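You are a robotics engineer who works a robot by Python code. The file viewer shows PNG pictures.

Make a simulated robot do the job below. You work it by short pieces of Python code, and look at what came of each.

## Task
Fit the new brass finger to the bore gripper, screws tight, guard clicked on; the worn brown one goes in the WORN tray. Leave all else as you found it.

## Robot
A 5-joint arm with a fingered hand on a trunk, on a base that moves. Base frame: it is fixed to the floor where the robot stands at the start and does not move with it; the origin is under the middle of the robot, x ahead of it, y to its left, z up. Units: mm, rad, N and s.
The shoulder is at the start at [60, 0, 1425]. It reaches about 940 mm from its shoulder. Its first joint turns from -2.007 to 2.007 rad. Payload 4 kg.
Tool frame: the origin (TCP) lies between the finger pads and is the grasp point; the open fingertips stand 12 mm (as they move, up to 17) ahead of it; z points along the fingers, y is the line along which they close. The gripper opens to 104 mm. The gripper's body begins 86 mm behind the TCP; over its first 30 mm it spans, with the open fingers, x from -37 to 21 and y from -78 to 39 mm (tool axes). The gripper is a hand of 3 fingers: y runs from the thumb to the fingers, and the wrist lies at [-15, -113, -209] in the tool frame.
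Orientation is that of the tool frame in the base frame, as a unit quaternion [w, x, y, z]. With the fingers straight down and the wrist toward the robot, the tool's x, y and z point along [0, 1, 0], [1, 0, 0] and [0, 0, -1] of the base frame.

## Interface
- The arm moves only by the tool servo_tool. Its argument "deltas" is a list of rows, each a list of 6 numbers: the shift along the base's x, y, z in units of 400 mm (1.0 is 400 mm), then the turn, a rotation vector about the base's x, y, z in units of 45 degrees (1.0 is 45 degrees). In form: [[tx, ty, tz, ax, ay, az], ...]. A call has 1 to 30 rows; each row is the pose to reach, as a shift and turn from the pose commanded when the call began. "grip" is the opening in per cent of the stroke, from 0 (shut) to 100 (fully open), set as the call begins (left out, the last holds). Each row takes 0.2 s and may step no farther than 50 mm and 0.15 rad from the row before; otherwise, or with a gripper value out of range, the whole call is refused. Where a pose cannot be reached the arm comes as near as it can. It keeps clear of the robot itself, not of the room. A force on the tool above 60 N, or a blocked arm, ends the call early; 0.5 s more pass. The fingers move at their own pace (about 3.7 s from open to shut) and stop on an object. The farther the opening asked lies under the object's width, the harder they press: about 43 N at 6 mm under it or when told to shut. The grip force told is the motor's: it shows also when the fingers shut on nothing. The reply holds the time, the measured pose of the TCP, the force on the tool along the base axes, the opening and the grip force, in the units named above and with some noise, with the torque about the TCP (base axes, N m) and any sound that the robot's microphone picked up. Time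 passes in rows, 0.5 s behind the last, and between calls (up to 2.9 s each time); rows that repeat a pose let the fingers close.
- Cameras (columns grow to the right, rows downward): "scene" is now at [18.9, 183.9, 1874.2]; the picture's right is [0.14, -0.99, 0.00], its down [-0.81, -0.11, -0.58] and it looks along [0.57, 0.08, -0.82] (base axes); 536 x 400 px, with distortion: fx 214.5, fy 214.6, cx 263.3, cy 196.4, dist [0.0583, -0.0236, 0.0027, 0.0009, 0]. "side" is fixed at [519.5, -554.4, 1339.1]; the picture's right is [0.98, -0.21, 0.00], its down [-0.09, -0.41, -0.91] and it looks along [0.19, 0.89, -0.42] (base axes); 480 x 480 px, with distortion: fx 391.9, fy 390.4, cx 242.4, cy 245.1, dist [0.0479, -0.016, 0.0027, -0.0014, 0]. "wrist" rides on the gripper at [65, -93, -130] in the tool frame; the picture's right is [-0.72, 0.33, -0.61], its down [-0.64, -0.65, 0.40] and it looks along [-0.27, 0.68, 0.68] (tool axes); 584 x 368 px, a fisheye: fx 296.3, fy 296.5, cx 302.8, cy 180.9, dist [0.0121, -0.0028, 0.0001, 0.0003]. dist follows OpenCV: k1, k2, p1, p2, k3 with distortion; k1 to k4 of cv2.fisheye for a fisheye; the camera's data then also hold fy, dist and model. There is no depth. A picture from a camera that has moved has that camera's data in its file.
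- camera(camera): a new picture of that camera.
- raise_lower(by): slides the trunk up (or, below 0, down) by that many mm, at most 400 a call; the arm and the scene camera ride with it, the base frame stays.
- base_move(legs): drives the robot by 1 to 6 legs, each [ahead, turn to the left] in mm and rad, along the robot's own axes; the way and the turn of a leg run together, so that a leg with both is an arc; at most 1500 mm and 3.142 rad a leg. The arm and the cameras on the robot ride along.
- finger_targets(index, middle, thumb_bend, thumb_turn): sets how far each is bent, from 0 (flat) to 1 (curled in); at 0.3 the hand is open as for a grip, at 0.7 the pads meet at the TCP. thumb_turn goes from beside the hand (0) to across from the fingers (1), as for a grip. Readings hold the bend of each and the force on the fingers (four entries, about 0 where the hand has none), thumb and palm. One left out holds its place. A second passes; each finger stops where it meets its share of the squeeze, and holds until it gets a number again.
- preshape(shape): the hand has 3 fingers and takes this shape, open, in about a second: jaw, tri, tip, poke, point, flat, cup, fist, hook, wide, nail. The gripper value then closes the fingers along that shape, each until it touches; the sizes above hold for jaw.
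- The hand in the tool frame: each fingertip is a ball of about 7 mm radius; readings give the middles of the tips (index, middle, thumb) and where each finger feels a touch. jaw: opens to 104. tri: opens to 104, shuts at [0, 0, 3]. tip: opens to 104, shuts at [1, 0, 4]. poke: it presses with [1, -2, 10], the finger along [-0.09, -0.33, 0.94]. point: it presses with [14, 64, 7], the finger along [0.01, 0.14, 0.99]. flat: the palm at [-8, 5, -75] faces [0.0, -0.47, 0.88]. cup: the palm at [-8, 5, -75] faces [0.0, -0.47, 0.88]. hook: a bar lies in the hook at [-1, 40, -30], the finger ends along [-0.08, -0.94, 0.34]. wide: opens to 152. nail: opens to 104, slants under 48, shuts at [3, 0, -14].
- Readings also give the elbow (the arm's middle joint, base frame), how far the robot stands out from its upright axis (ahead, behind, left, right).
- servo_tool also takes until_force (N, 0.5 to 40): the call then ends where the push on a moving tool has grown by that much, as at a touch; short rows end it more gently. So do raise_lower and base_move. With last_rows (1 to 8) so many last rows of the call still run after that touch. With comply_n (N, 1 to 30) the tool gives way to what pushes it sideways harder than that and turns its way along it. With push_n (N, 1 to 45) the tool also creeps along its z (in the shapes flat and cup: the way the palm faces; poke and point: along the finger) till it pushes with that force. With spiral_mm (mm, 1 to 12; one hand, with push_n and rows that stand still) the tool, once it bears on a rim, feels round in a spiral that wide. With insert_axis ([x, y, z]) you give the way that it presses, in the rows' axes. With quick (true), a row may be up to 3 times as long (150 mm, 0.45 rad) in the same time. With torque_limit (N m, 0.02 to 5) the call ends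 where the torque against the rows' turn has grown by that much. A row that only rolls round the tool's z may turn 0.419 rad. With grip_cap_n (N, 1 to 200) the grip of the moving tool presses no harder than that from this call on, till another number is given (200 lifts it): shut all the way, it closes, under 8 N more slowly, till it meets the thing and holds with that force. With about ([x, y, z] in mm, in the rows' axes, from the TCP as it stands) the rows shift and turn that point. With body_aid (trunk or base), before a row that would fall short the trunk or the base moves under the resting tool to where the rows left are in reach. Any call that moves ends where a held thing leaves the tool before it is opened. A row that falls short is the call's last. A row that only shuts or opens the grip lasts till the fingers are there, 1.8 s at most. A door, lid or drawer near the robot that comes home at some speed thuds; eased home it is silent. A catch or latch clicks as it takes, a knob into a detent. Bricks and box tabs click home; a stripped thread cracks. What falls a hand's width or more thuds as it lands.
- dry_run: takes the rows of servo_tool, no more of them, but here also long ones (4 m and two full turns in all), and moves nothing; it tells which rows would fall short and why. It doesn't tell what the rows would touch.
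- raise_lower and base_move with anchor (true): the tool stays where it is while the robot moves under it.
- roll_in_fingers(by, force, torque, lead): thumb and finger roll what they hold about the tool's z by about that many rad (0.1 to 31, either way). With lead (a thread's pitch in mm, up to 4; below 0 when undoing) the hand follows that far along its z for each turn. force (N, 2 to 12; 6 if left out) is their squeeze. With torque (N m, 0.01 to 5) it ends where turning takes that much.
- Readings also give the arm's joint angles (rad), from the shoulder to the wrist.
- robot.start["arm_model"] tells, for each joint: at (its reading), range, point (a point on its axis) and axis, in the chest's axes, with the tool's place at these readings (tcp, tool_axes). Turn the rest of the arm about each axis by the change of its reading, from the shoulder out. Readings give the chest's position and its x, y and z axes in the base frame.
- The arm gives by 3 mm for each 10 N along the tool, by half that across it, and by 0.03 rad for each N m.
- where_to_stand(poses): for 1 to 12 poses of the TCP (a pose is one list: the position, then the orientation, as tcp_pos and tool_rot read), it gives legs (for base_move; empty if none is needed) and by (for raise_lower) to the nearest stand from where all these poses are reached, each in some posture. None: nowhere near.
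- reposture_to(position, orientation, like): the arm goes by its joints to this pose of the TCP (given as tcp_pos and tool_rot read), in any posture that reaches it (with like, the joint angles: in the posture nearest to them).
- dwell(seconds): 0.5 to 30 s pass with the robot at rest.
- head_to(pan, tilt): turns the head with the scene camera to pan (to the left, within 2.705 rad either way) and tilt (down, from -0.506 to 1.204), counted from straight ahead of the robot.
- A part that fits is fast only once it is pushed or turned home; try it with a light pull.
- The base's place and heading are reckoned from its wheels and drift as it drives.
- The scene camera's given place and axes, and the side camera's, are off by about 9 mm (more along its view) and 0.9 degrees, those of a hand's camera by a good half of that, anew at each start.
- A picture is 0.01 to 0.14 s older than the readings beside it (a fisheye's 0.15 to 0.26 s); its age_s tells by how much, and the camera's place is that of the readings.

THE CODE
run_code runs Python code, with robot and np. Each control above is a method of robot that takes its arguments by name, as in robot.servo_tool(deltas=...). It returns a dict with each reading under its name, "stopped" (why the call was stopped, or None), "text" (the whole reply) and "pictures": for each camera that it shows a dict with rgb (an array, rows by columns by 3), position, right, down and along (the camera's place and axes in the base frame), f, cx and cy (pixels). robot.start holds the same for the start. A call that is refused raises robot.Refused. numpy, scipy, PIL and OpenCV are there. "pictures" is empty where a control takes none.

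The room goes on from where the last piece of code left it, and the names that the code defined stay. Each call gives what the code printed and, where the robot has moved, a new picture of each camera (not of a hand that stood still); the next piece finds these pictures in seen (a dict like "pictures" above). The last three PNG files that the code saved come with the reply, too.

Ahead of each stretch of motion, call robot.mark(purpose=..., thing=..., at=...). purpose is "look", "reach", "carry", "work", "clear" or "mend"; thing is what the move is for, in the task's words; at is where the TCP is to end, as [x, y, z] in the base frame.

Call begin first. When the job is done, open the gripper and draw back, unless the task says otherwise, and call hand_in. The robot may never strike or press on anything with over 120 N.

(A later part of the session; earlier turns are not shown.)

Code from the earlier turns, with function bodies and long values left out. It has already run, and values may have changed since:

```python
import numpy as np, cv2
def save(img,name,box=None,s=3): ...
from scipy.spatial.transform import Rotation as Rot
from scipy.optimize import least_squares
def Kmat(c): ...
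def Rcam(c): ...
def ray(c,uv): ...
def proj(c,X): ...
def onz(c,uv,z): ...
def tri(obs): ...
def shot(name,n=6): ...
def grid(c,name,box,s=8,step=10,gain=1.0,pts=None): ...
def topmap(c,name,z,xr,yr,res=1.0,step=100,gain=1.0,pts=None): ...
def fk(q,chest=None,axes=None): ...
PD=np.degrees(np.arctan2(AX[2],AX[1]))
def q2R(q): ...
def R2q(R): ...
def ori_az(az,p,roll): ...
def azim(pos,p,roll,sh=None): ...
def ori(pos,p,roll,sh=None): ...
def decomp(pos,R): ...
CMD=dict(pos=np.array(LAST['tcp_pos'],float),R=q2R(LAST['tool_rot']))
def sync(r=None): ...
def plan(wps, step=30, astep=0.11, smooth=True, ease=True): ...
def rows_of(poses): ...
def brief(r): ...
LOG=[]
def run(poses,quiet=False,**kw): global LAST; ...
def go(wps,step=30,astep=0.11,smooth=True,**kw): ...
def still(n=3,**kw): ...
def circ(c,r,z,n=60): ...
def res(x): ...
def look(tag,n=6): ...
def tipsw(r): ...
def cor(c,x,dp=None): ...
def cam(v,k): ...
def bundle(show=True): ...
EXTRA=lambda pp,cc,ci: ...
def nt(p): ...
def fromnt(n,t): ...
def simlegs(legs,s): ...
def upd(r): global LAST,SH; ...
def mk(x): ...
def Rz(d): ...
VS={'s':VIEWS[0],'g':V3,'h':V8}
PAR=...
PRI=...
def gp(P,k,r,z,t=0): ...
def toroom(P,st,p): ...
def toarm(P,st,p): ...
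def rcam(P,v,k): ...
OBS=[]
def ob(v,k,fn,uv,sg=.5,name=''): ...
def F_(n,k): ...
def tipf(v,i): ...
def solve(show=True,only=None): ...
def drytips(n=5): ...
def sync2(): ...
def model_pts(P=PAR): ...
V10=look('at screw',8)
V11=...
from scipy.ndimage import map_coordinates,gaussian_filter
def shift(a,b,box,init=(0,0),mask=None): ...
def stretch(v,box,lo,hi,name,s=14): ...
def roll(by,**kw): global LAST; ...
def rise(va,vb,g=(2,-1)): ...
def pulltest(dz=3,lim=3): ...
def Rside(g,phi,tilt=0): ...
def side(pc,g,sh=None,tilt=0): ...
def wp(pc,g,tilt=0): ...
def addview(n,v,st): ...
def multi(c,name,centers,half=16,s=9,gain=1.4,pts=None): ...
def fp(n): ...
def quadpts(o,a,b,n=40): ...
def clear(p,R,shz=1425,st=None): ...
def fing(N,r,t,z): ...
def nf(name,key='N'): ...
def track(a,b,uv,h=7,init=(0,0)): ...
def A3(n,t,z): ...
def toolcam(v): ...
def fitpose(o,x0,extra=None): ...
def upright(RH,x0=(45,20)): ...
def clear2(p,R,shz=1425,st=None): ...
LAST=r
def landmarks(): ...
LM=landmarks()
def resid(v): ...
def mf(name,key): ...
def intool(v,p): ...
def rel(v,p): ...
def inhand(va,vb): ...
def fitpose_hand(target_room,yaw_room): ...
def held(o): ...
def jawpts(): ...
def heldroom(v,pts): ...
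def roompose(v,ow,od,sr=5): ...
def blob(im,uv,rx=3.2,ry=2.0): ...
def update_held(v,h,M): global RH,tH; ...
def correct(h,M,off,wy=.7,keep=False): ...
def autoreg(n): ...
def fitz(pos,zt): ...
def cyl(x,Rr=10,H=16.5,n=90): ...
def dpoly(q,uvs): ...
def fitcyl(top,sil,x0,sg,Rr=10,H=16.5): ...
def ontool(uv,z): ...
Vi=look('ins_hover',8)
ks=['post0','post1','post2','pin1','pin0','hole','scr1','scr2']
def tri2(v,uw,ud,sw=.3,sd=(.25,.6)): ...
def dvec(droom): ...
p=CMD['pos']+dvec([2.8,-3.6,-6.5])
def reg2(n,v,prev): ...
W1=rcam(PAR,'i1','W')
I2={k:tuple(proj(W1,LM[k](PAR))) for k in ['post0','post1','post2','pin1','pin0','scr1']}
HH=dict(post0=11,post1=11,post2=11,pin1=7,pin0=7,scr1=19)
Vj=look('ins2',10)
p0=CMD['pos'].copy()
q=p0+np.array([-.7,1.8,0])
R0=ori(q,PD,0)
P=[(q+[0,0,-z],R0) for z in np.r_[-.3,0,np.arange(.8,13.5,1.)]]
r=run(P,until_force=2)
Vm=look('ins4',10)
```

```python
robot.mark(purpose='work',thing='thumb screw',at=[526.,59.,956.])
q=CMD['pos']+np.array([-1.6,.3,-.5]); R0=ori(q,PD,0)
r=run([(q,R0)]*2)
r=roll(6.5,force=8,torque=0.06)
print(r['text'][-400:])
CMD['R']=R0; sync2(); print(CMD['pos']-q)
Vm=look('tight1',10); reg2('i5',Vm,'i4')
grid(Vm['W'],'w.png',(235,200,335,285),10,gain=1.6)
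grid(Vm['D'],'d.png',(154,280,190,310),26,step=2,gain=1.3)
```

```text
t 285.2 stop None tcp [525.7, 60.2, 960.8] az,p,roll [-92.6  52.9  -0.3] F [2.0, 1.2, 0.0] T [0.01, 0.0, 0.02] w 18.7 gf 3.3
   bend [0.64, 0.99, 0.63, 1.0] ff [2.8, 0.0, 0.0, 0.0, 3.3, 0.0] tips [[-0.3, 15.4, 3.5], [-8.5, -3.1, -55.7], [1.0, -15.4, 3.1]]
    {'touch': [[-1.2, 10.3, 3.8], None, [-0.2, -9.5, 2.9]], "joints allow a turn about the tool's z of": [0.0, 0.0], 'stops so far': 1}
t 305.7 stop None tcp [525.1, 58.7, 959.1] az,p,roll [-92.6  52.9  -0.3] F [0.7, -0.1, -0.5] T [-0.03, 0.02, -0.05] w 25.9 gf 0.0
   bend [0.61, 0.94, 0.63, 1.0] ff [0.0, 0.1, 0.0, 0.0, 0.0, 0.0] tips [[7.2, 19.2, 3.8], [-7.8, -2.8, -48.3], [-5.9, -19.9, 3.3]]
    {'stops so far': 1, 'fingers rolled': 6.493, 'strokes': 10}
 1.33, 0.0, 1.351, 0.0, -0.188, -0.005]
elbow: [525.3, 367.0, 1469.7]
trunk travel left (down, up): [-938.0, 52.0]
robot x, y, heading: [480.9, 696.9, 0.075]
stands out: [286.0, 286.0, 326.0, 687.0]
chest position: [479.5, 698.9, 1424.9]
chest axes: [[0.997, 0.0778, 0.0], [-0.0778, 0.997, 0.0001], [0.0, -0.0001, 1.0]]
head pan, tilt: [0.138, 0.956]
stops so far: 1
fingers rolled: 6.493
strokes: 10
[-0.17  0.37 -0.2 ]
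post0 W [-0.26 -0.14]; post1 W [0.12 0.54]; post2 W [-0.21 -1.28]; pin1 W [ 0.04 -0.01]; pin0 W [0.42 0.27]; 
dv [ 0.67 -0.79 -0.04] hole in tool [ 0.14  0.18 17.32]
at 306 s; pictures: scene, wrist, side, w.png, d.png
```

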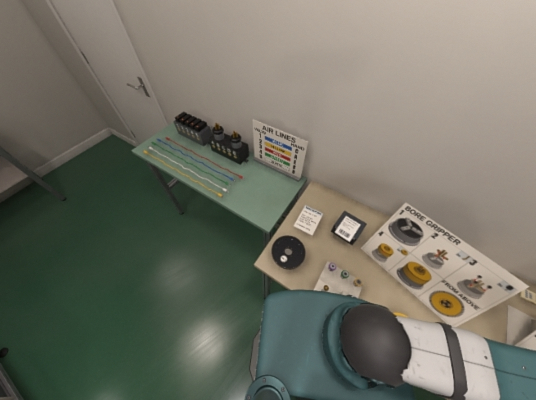

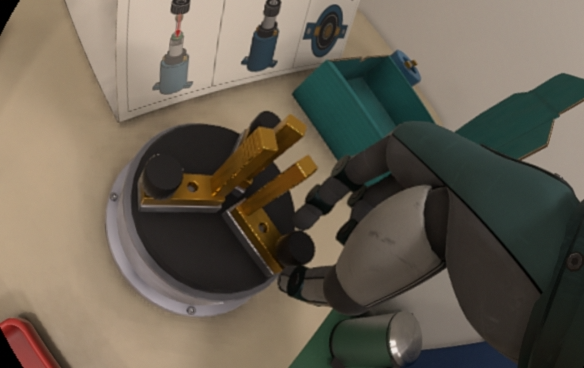

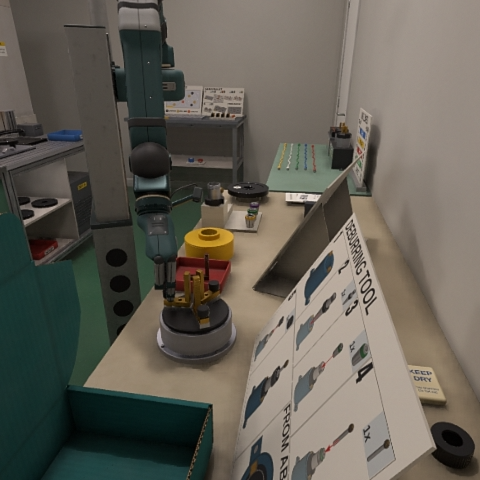

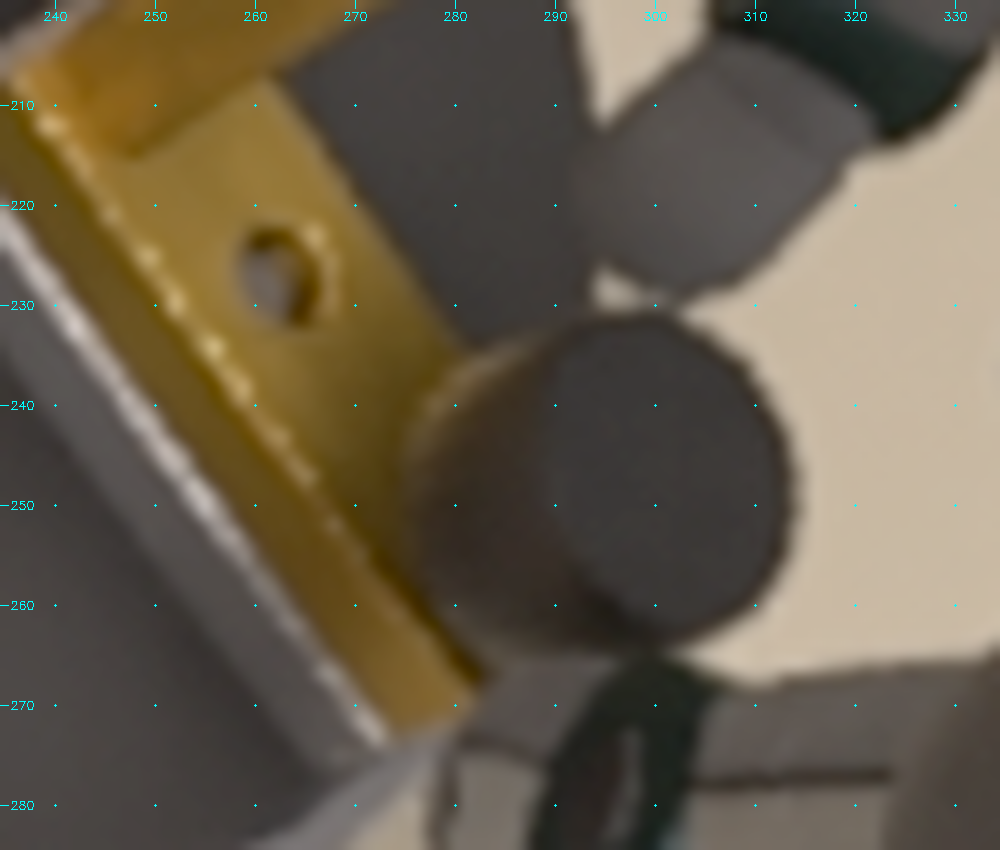

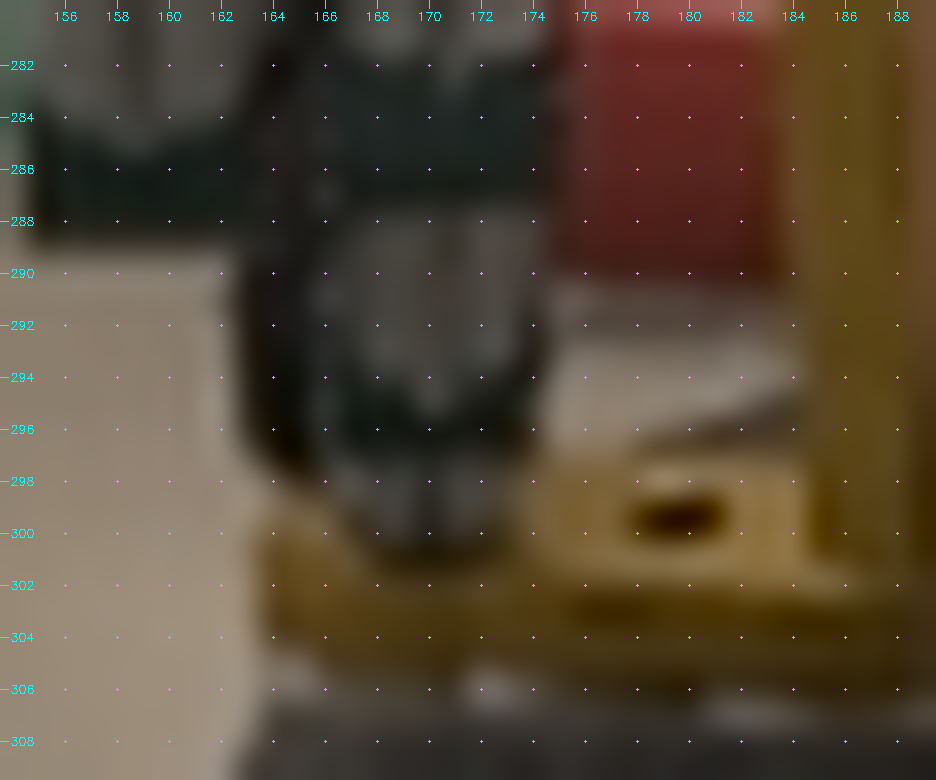

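```python
def headz(n,show=None):
    W=rcam(PAR,n,'W'); g=W['rgb'].astype(float).mean(2)
    c0=proj(W,np.r_[PAR['p_hole'][:2],960]); pts=[]
    for a in np.radians(np.arange(-35,36,7)):
        d=np.array([np.cos(a),np.sin(a)]); s=np.arange(5,21,.1); z=map_coordinates(g,[c0[1]+s*d[1],c0[0]+s*d[0]],order=3)
        pts.append(c0+d*s[np.argmax(np.gradient(z))])
    f=lambda x: dpoly(proj(W,circ(PAR['p_hole'][:2],9.7,x[0],90)),pts)
    s=least_squares(f,[960.],loss='soft_l1',f_scale=.3); return round(float(s.x[0]),2),np.round(s.fun,1)
for n in VS:
    if VS[n] is V10 or VS[n] is V11: print(n,headz(n))
for n in ('i4','i5'): print(n,headz(n))
print([(r_.get('fingers rolled'),r_.get('strokes'),r_['stopped']) for r_ in LOG if 'fingers rolled' in r_])
```

```text
k (958.41, array([ 0. ,  0. ,  0.2, -0.1, -0.2,  0.2, -0. , -0.1, -0.1, -0.1,  0.2]))
i4 (964.24, array([ 0.1, -0.1,  0.3, -0.1,  0.3,  0.1, -0. ,  0.1, -0.2, -0.1, -0.5]))
i5 (960.98, array([-0. , -0.1, -0. ,  0.1, -0.1, -0. ,  0.1,  0.6, -0.3, -0.1,  0.1]))
[(0.0, 0, 'the wrist has no room to roll'), (-1.553, 4, None), (-4.677, 8, None), (0.0, 0, 'the wrist has no room to roll'), (-6.475, 11, None), (-6.545, 11, None), (6.493, 10, None)]
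at 306 s; pictures: none, as the robot has not moved
```

```python
q=CMD['pos']+np.array([0,0,-2.2]); R0=ori(q,PD,0)
r=run([(q,R0)],quiet=True)
r=roll(7.5,force=10,torque=0.1)
print(r['text'][-300:])
CMD['R']=R0; sync2(); print(CMD['pos']-q)
Vm=look('tight2',10); reg2('i6',Vm,'i5'); print(headz('i6'))
grid(Vm['W'],'w.png',(235,200,335,285),10,gain=1.6)
grid(Vm['D'],'d.png',(154,280,190,310),26,step=2,gain=1.3)
```

```text
t 331.1 stop None tcp [524.4, 58.6, 957.2] az,p,roll [-92.6  52.9  -0.3] F [-0.4, -0.3, -0.3] T [0.01, 0.0, 0.01] w 21.2 gf 0.2
   bend [0.62, 0.95, 0.64, 1.0] ff [0.0, 0.0, 0.0, 0.0, 0.0, 0.0] tips [[7.8, 17.0, 3.9], [-9.0, -3.4, -49.6], [-7.3, -19.0, 3.3]]
    {'mean force': [0.0, -0.37, 0.16], 'stops so far': 1, 'fingers rolled': 7.522, 'strokes': 11}
[-938.0, 52.0]
robot x, y, heading: [480.9, 696.9, 0.075]
stands out: [286.0, 286.0, 326.0, 684.0]
chest position: [479.5, 698.9, 1424.9]
chest axes: [[0.997, 0.0778, 0.0], [-0.0778, 0.997, 0.0001], [0.0, -0.0001, 1.0]]
head pan, tilt: [0.138, 0.956]
stops so far: 1
fingers rolled: 7.522
strokes: 11
[ 0.04 -0.6   0.27]
post0 W [-0.27  0.  ]; post1 W [-0.03  0.91]; post2 W [ 0.14 -1.5 ]; pin1 W [-0.03  0.07]; pin0 W [ 0.27 -0.11]; 
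dv [-0.55 -1.13 -0.31] hole in tool [ 0.06 -0.   14.27]
(959.33, array([-0.1, -0.1, -0.2,  0.3, -0.1, -0.2,  0.4,  0.2,  0.1, -0.1, -0.1]))
at 331 s; pictures: scene, wrist, side, w.png, d.png
```

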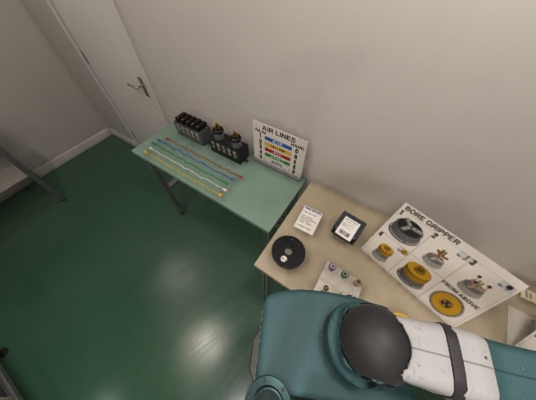

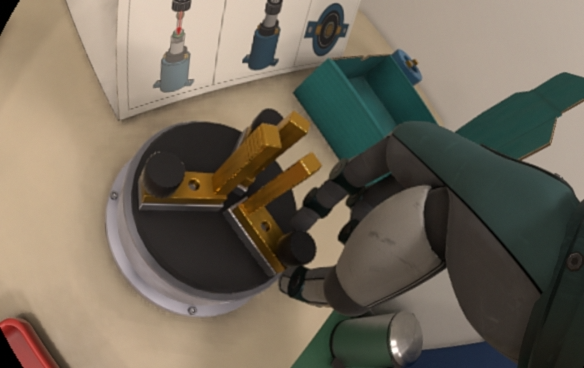

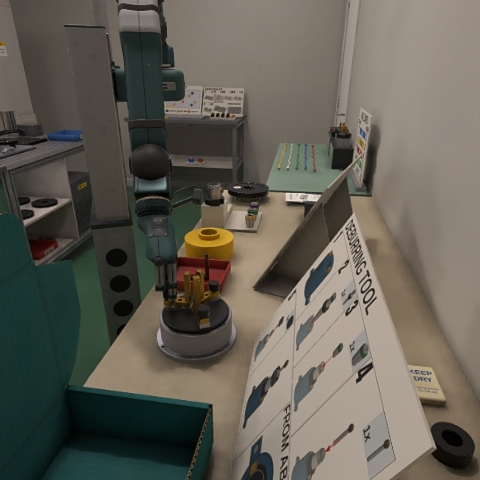

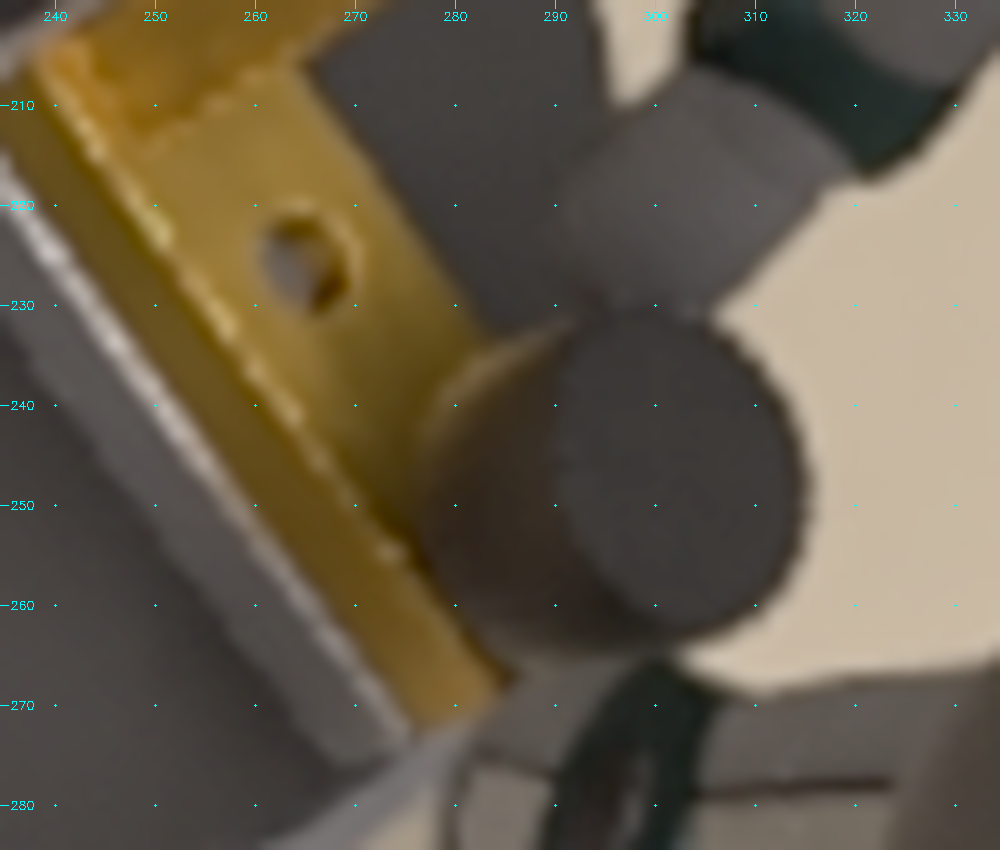

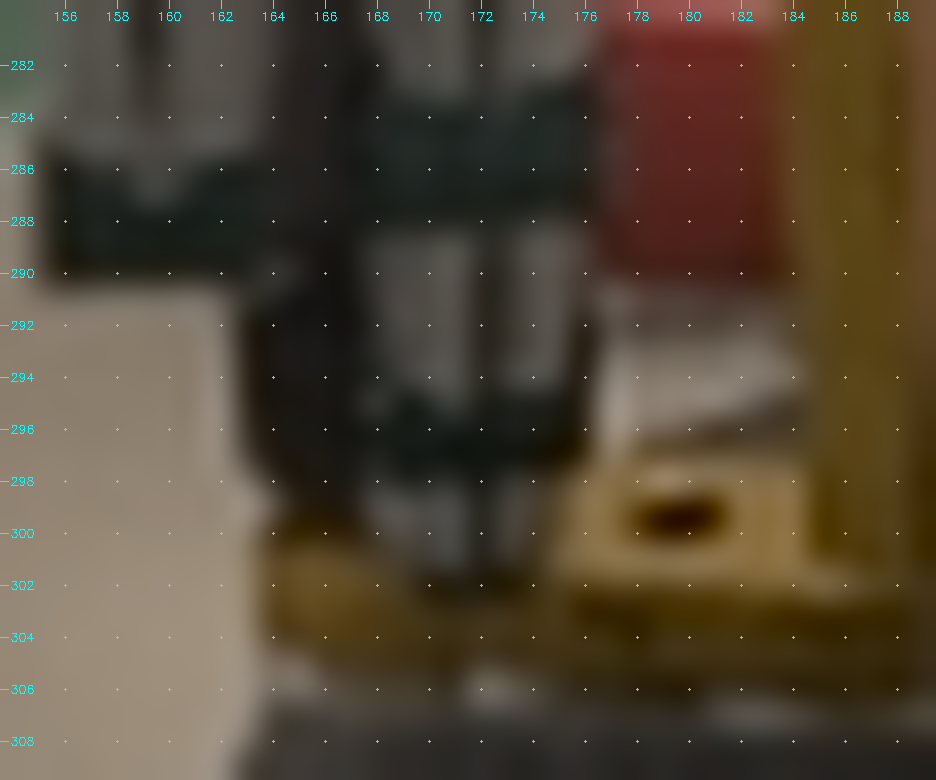

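```python
q=CMD['pos'].copy()
r=roll(7.5,force=10,torque=0.1)
print(r['text'][-300:])
CMD['R']=R0; sync2(); print(CMD['pos']-q)
Vm=look('tight3',10); reg2('i7',Vm,'i6'); print(headz('i7'))
grid(Vm['W'],'w.png',(235,200,335,285),10,gain=1.6)
grid(Vm['D'],'d.png',(154,280,190,310),26,step=2,gain=1.3)
```

```text
t 377.1 stop it turns too hard, or the strokes slip, at about 0.04 N m tcp [525.3, 65.2, 956.7] az,p,roll [-92.4  52.9  -2.5] F [0.3, 0.6, 0.9] T [0.02, 0.02, 0.02] w 35.6 gf 0.0
   bend [0.55, 0.93, 0.56, 1.0] ff [0.0, 0.0, 0.0, 0.0, 0.0, 0.0] tips [[-0.4, 26.3, 3.9], [-8.8, -3.7, -47.7], [0.5, -26.1, 3.3]]
    {'stops so far': 1, 'fingers rolled': 4.66, 'strokes': 7}
86.0, 286.0, 326.0, 686.0]
chest position: [479.7, 698.9, 1424.9]
chest axes: [[0.997, 0.0777, -0.0001], [-0.0777, 0.997, 0.0001], [0.0001, -0.0001, 1.0]]
head pan, tilt: [0.138, 0.956]
stops so far: 1
fingers rolled: 4.66
strokes: 7
stopped: it turns too hard, or the strokes slip, at about 0.04 N m
[ 1.36  4.43 -0.63]
post0 W [0.33 0.4 ]; post1 W [ 0.92 -0.55]; post2 W [-4.52  7.84]; pin1 W [-0.14 -1.97]; pin0 W [-0.23  0.03]; 
dv [-1.24 -2.61 -0.18] hole in tool [ 0.59  3.62 13.34]
(959.02, array([ 0.1,  0.1,  0. ,  0.1,  0.3,  0.1, -0.1, -0.2, -0.3, -0.2, -0. ]))
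at 377 s; pictures: scene, wrist, side, w.png, d.png
```

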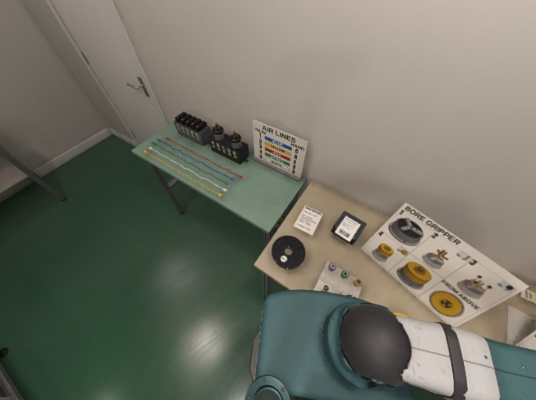

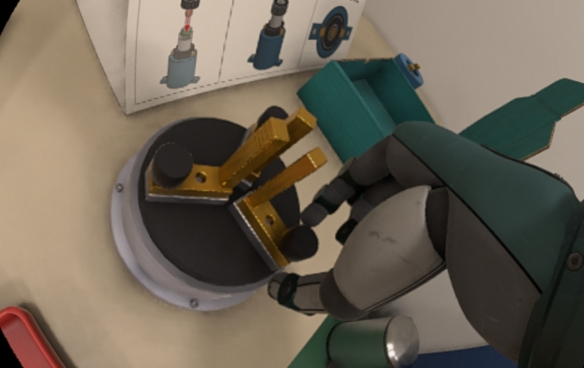

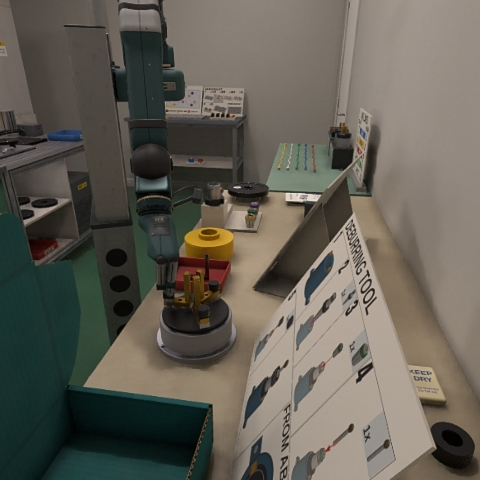

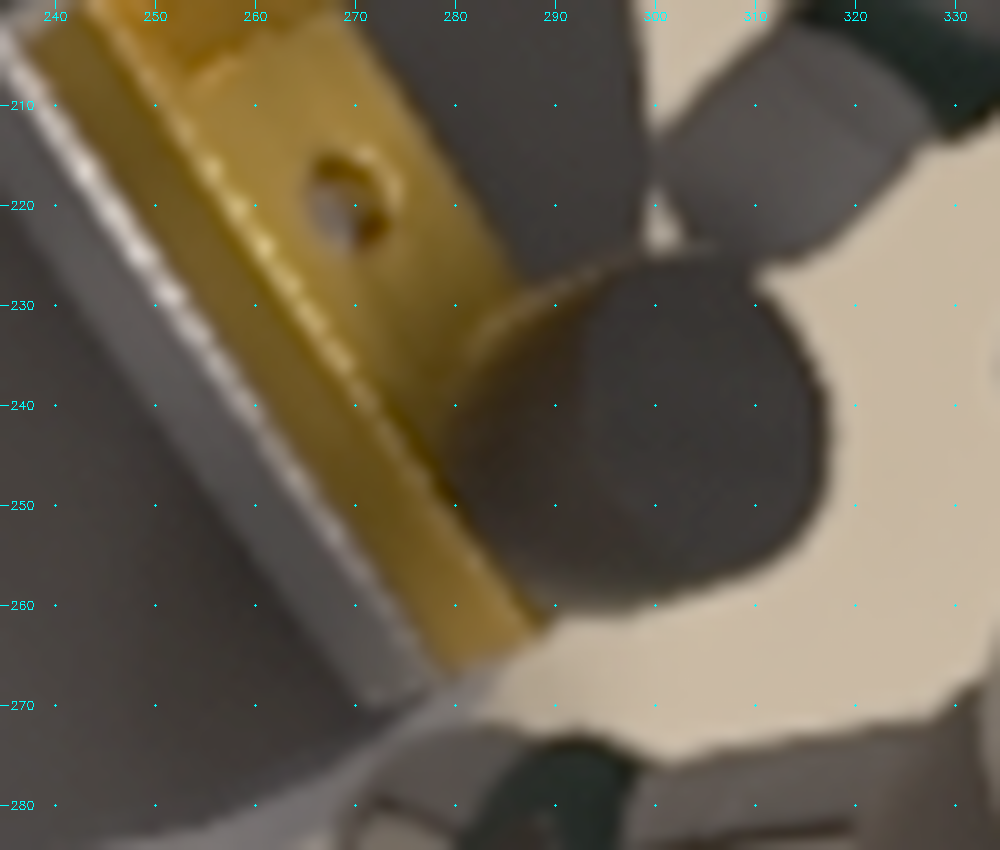

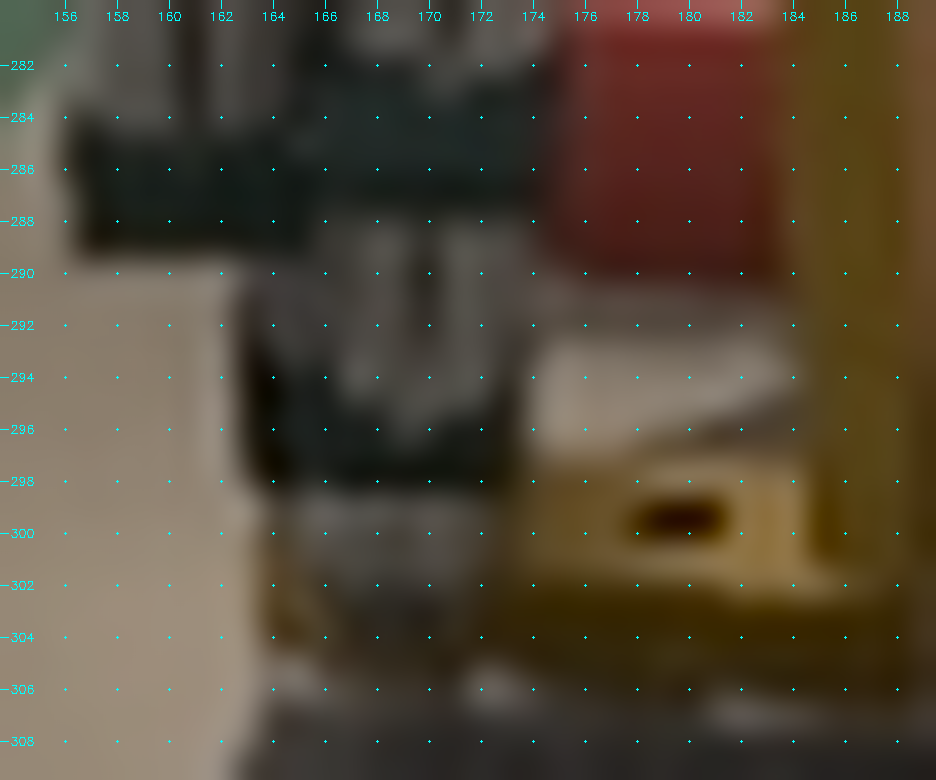

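```python
OBS[:]=[o for o in OBS if o[0]!='i7']
dt=drytips(20); tt=np.array(LAST['fingertips'])
Rk,_=Rot.align_vectors(dt-dt.mean(0),tt-tt.mean(0)); Rk=Rk.as_matrix(); pk=(dt-tt@Rk.T).mean(0)
print(pk,decomp(pk,Rk),np.degrees(Rot.from_matrix(Rk@R0.T).as_rotvec()),np.degrees(Rot.from_matrix(q2R(LAST['tool_rot'])@R0.T).as_rotvec()))
reg2('i7b',Vm,'i7'); print(headz('i7b'))
W=rcam(PAR,'i7b','W')
grid(Vm['W'],'w.png',(140,100,340,285),6,gain=1.5,pts=np.vstack([proj(W,[LM[k](PAR) for k in ks]),proj(W,circ(PAR['p_hole'][:2],9.7,958.4,30)),proj(W,circ(LM['scr1'](PAR),9.7,958.4,30))]))
W=rcam(PAR,'k','W')
grid(VS['k']['W'],'w2.png',(140,100,340,285),6,gain=1.5,pts=np.vstack([proj(W,[LM[k](PAR) for k in ks]),proj(W,circ(PAR['p_hole'][:2],9.7,958.4,30)),proj(W,circ(LM['scr1'](PAR),9.7,958.4,30))]))
```

```text
[526.82  64.06 956.33] (np.float64(-92.60520372351017), np.float64(52.657711080849275), np.float64(-3.23555316662799)) [-0.31  1.3   3.04] [-0.08  1.61  2.1 ]
post0 W [0.05 0.97]; post1 W [0.8  0.19]; post2 W [-0.62 -0.85]; pin1 W [ 0.07 -1.56]; pin0 W [-0.28  0.25]; 
dv [-0.98 -2.36  0.41] hole in tool [ 0.35  3.87 13.92]
(959.23, array([ 0.1,  0.1,  0. ,  0.1,  0.3,  0.1, -0.1, -0.2, -0.3, -0.2,  0. ]))
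at 377 s; pictures: scene, wrist, side, w.png, w2.png
```

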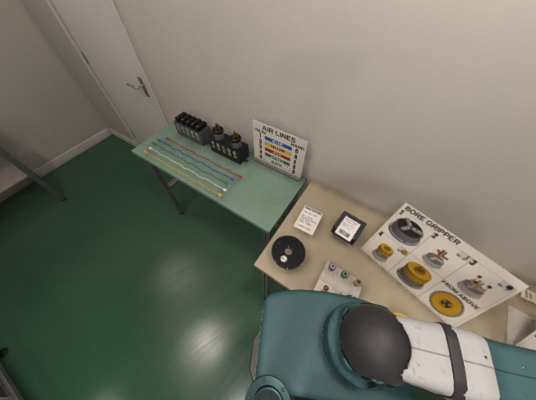

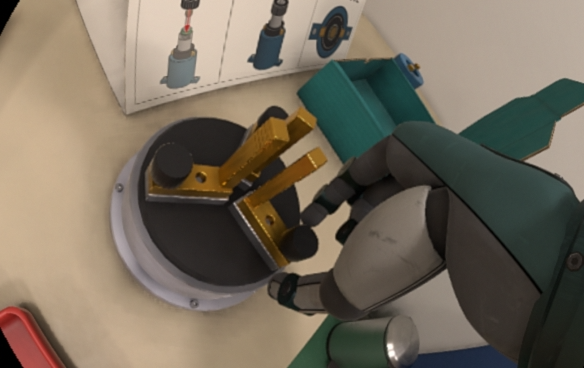

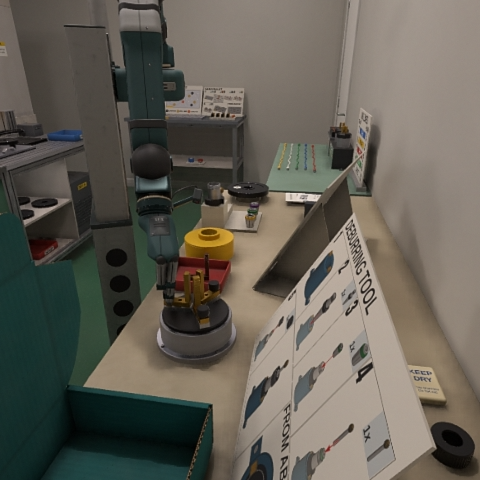

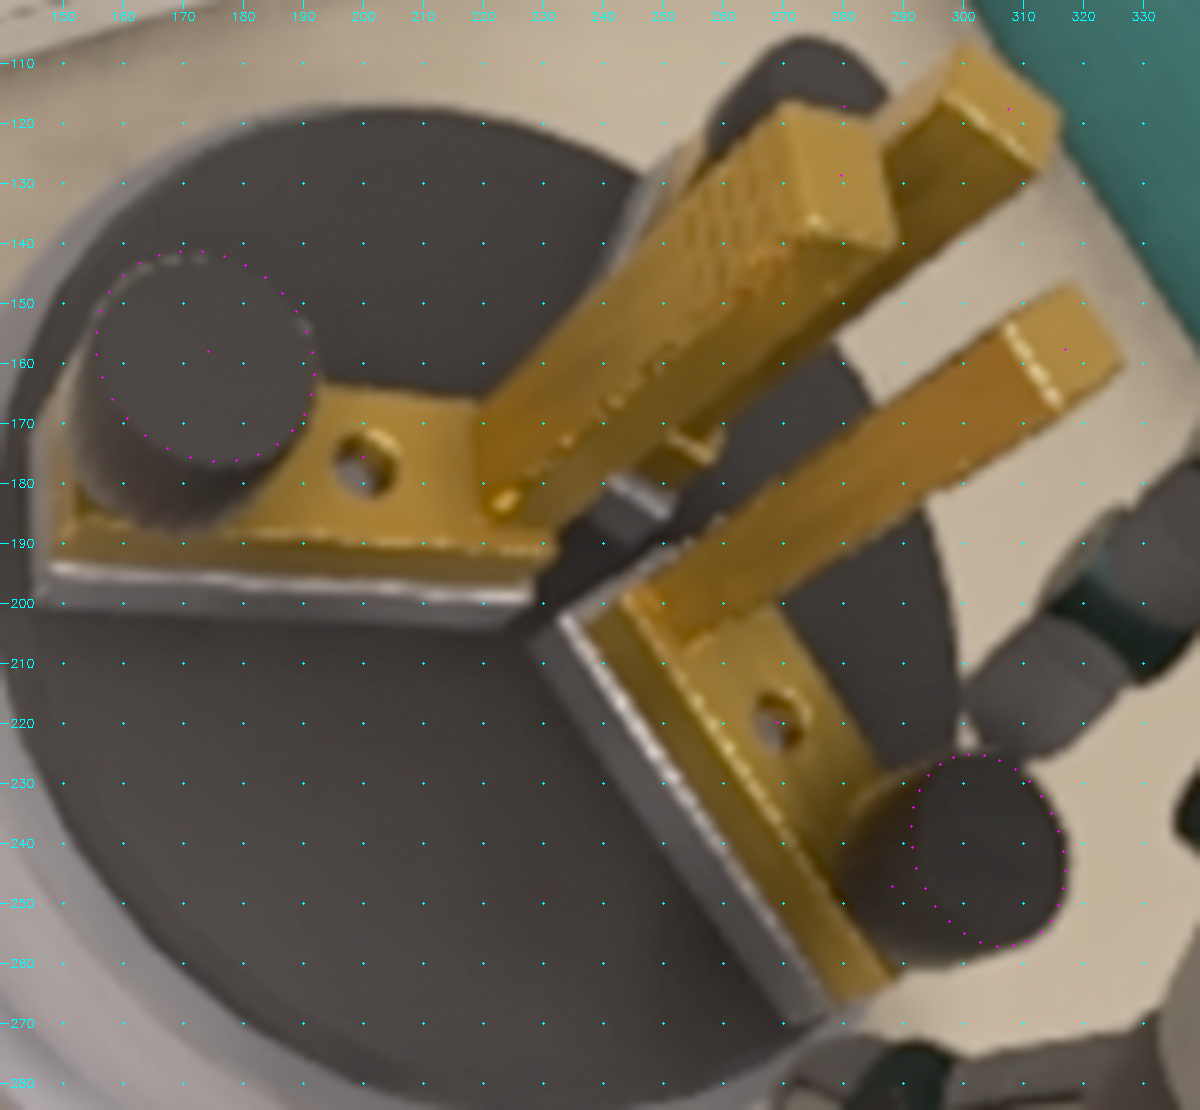

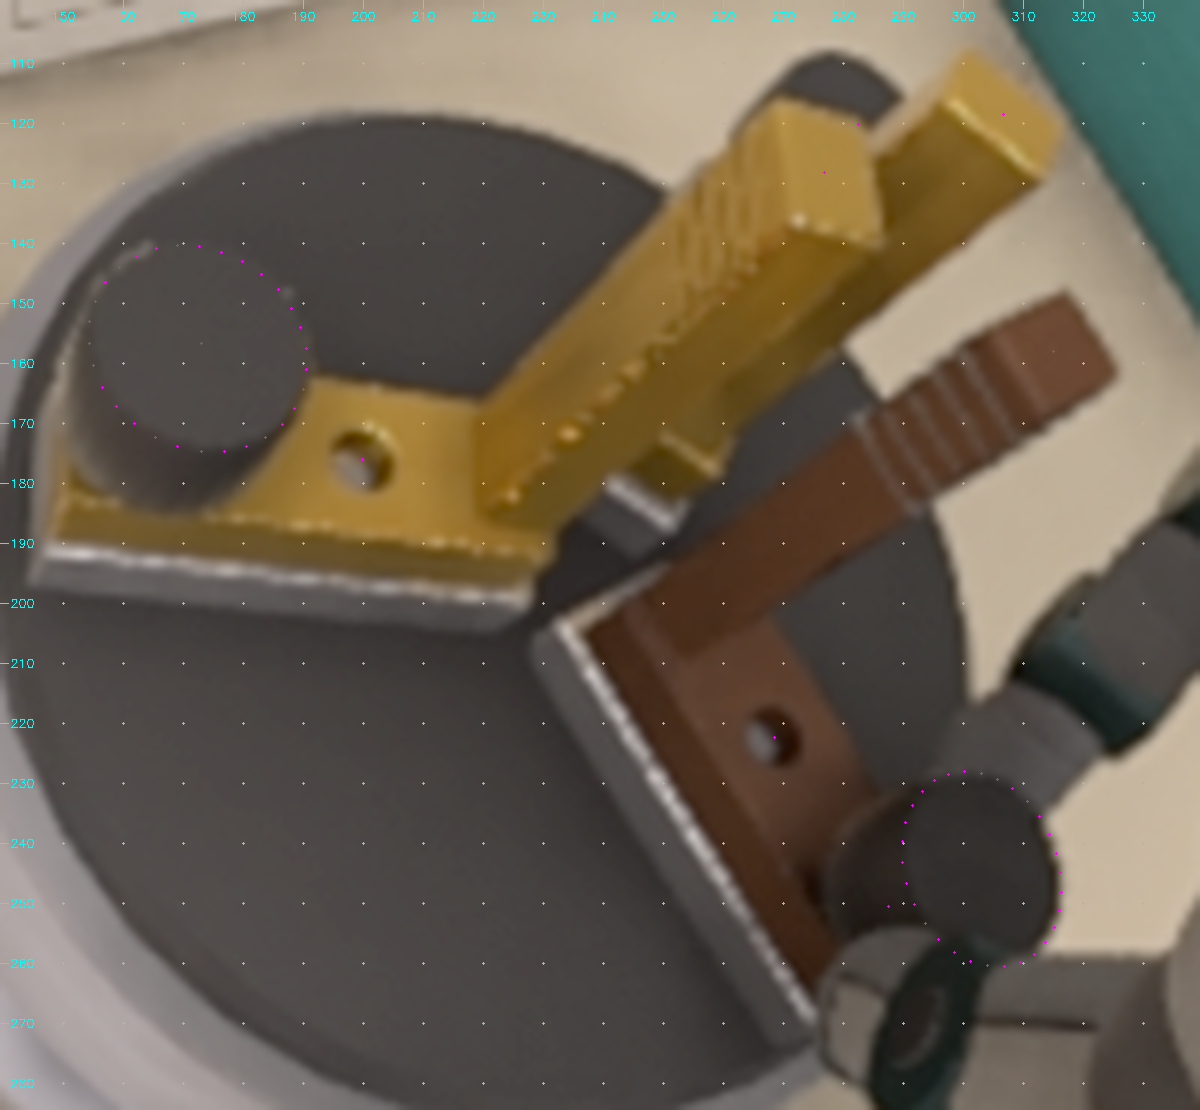

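```python
CMD['R']=ori(pk,52.9,-2.7); sync2()
q=CMD['pos']+np.array([-.2,-3.4,-.2]); R0=ori(q,PD,0); print(q)
r=go([(q,PD,0)],step=2)
Vm=look('tight4a',10); reg2('i8',Vm,'i6'); print(headz('i8'))
```

```text
[526.58  60.68 956.09]
t 377.9 stop None tcp [525.6, 60.4, 955.7] az,p,roll [-92.6  52.9   0.4] F [0.2, -0.6, -0.2] T [-0.03, 0.02, -0.04] w 35.6 gf 0.1
   bend [0.55, 0.93, 0.56, 1.0] ff [0.0, 0.1, 0.1, 0.0, 0.0, 0.1] tips [[-0.4, 26.3, 3.9], [-8.8, -3.7, -47.7], [0.5, -26.1, 3.3]]
    {"joints allow a turn about the tool's z of": [0.0, 0.0], 'stops so far': 1}
post0 W [-0.16 -0.4 ]; post1 W [-0.1   0.41]; post2 W [-0.12 -2.42]; pin1 W [0.04 0.71]; pin0 W [0.73 0.11]; 
dv [0.42 0.69 0.28] hole in tool [-1.62  2.46 13.36]
(957.32, array([ 0.2,  0.3,  0.1, -0.1, -0.2,  0.2,  0.1, -0.1, -0.1, -0.2, -0.1]))
at 378 s; pictures: scene, wrist, side
```

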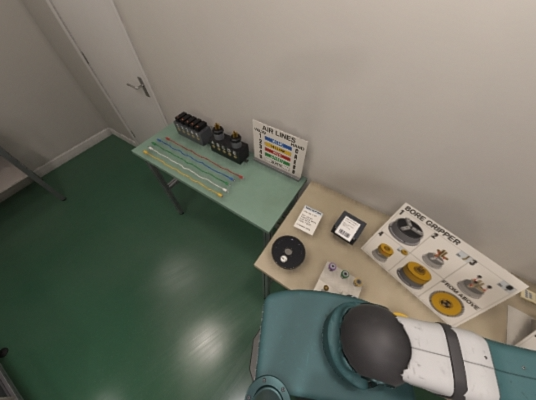

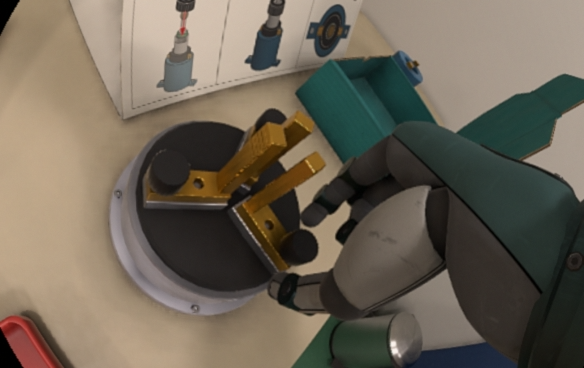

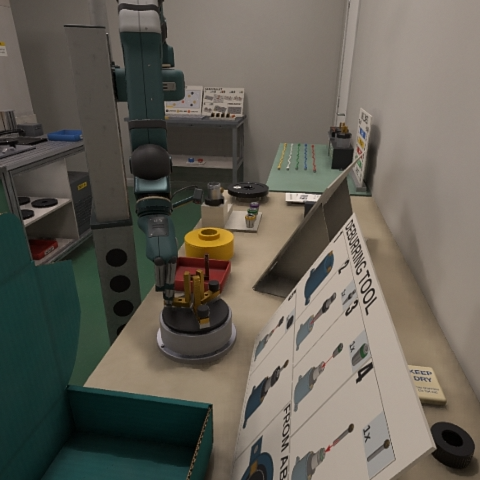

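```python
V8a=Vm
q=CMD['pos']+np.array([-1.6,-1.9,.4]); R0=ori(q,PD,0); print(q)
r=run([(q,R0)]*2,grip=24)
r=roll(2.5,force=12)
print(r['text'][-200:])
CMD['R']=R0; sync2(); print(CMD['pos']-q)
Vm=look('tight4',12); reg2('i9',Vm,'i6'); print(headz('i9'))
grid(Vm['W'],'w.png',(235,200,335,285),10,gain=1.6)
```

```text
[524.98  58.78 956.49]
t 378.7 stop None tcp [525.3, 58.5, 956.6] az,p,roll [-92.6  52.8   0.3] F [0.3, -0.1, -0.6] T [0.0, 0.0, 0.02] w 24.1 gf 0.1
   bend [0.6, 0.93, 0.61, 1.0] ff [0.1, 0.0, 0.0, 0.0, 0.0, 0.0] tips [[0.0, 20.1, 4.2], [-8.8, -3.7, -47.7], [0.4, -20.4, 2.3]]
    {"joints allow a turn about the tool's z of": [0.0, 0.0], 'stops so far': 1}
t 385.9 stop it turns too hard, or the strokes slip, at about 0.13 N m tcp [525.1, 57.5, 956.8] az,p,roll [-92.6  52.8   0.3] F [0.5, -0.7, 0.3] T [-0.01, 0.02, -0.01] w 22.7 gf 0.0
   bend [0.62, 0.95, 0.61, 1.0] ff [0.1, 0.0, 0.0, 0.0, 0.0, 0.0] tips [[0.8, 16.8, 4.1], [-8.6, -2.8, -50.8], [0.6, -21.1, 3.1]]
    {'mean force': [-0.27, 1.54, 0.15], 'stops so far': 1, 'fingers rolled': 1.012, 'strokes': 2}
], [-0.0781, 0.9969, 0.0001], [0.0001, -0.0001, 1.0]]
head pan, tilt: [0.138, 0.956]
stops so far: 1
fingers rolled: 1.012
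strokes: 2
stopped: it turns too hard, or the strokes slip, at about 0.13 N m
[-0.29 -0.12  0.31]
post0 W [-0.13 -0.05]; post1 W [0.19 1.  ]; post2 W [-0.06 -1.62]; pin1 W [-0.03 -0.17]; pin0 W [0.03 0.19]; 
dv [ 0.73 -0.74  0.63] hole in tool [-0.14 -2.09 14.31]
(958.34, array([ 0.1,  0.1,  0. , -0.2,  0.2,  0.1, -0.1, -0.1, -0.2, -0.2,  0.2]))
at 386 s; pictures: scene, wrist, side, w.png
```

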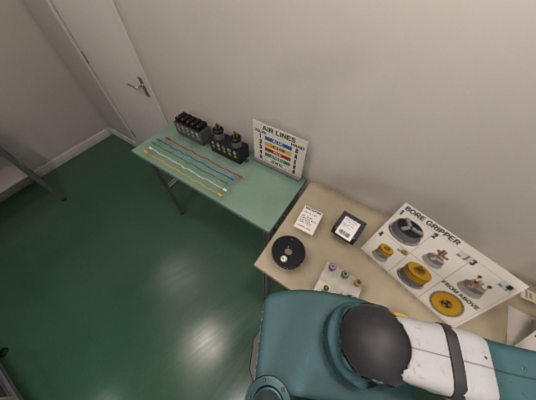

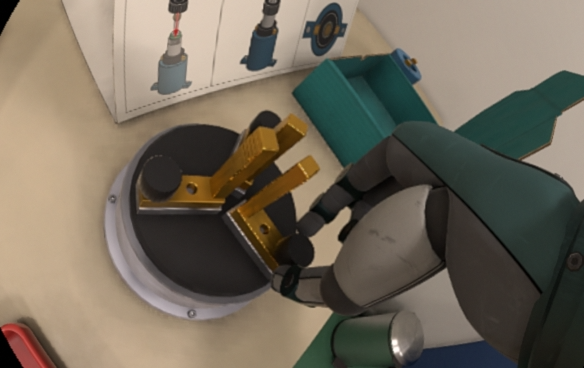

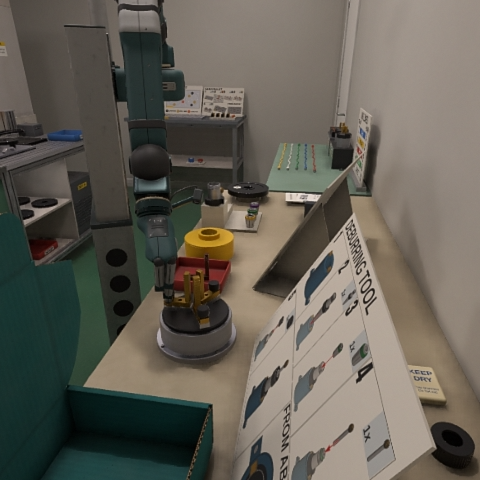

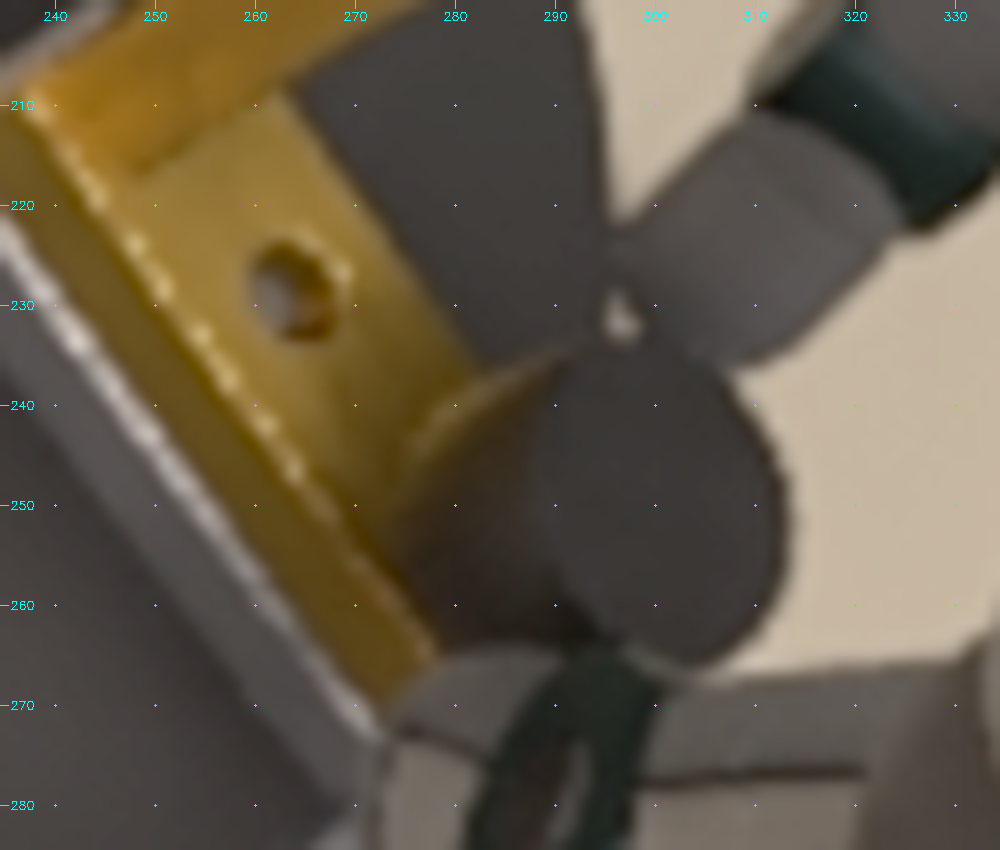

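```python
for k,j in (('scr1',1),('scr2',2)):
    O=[o for o in OBS if o[5]==k]; print(k,len(O),[(o[0],o[1]) for o in O])
    def f(x): return np.concatenate([(proj(rcam(PAR,o[0],o[1]),gp(PAR,j,x[0],x[1],x[2]))-o[3])/o[4] for o in O])
    s=least_squares(f,[49.6,958.8,0],loss='soft_l1'); print(s.x,np.sqrt(np.diag(np.linalg.inv(s.jac.T@s.jac))))
print(set(o[5] for o in OBS))
Db=shot('side',24); D=rcam(PAR,'i9','D')
pts=np.vstack([proj(D,circ(gp(PAR,j,49.7,0),9.8,z,24)) for j in (0,1,2) for z in (958.4,942.4)])
grid(Db,'d.png',(185,272,230,332),18,step=5,gain=1.5,pts=pts)
W=rcam(PAR,'q1','W')
pts=np.vstack([proj(W,circ(gp(PAR,j,49.7,0),9.8,z,24)) for j in (1,2) for z in (958.4,942.4)])
grid(W,'w.png',(285,10,360,70),15,step=5,gain=1.5,pts=pts)
```

```text
scr1 16 [('s', 'D'), ('h', 'W'), ('h2', 'W'), ('w1', 'W'), ('f1', 'W'), ('m1', 'W'), ('l1', 'W'), ('l2', 'W'), ('l3', 'W'), ('l4', 'W'), ('l5', 'W'), ('q1', 'W'), ('u1', 'W'), ('q2', 'W'), ('i2', 'W'), ('i3', 'W')]
[ 49.66 958.67   0.06] [0.14 0.34 0.16]
scr2 14 [('s', 'D'), ('h', 'W'), ('w1', 'W'), ('w2', 'W'), ('m1', 'W'), ('l1', 'W'), ('l2', 'W'), ('l3', 'W'), ('l4', 'W'), ('l5', 'W'), ('l6', 'W'), ('l7', 'W'), ('l8', 'W'), ('u1', 'W')]
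[ 49.4  958.92   0.39] [0.39 0.5  0.23]
{'cardt', 'debr', 'pin2', 'pin0', 'wpin', 'tip1', 'Ntoet2', 'Ntoet', 'B', 'Npin', 'Ntoeb', 'scr0', 'hole', 'Nheelb', 'A', 'tip0', 'post1', 'Ntop', 'post0', 'new', 'brown', 'cardc', 'debt', 'tip2', 'pin1', 'Nt01', 'scr2', 'wtop', 'Nt11', 'wscr', 'scr1', 'Nscr', 'post2'}
at 386 s; pictures: d.png, w.png
```

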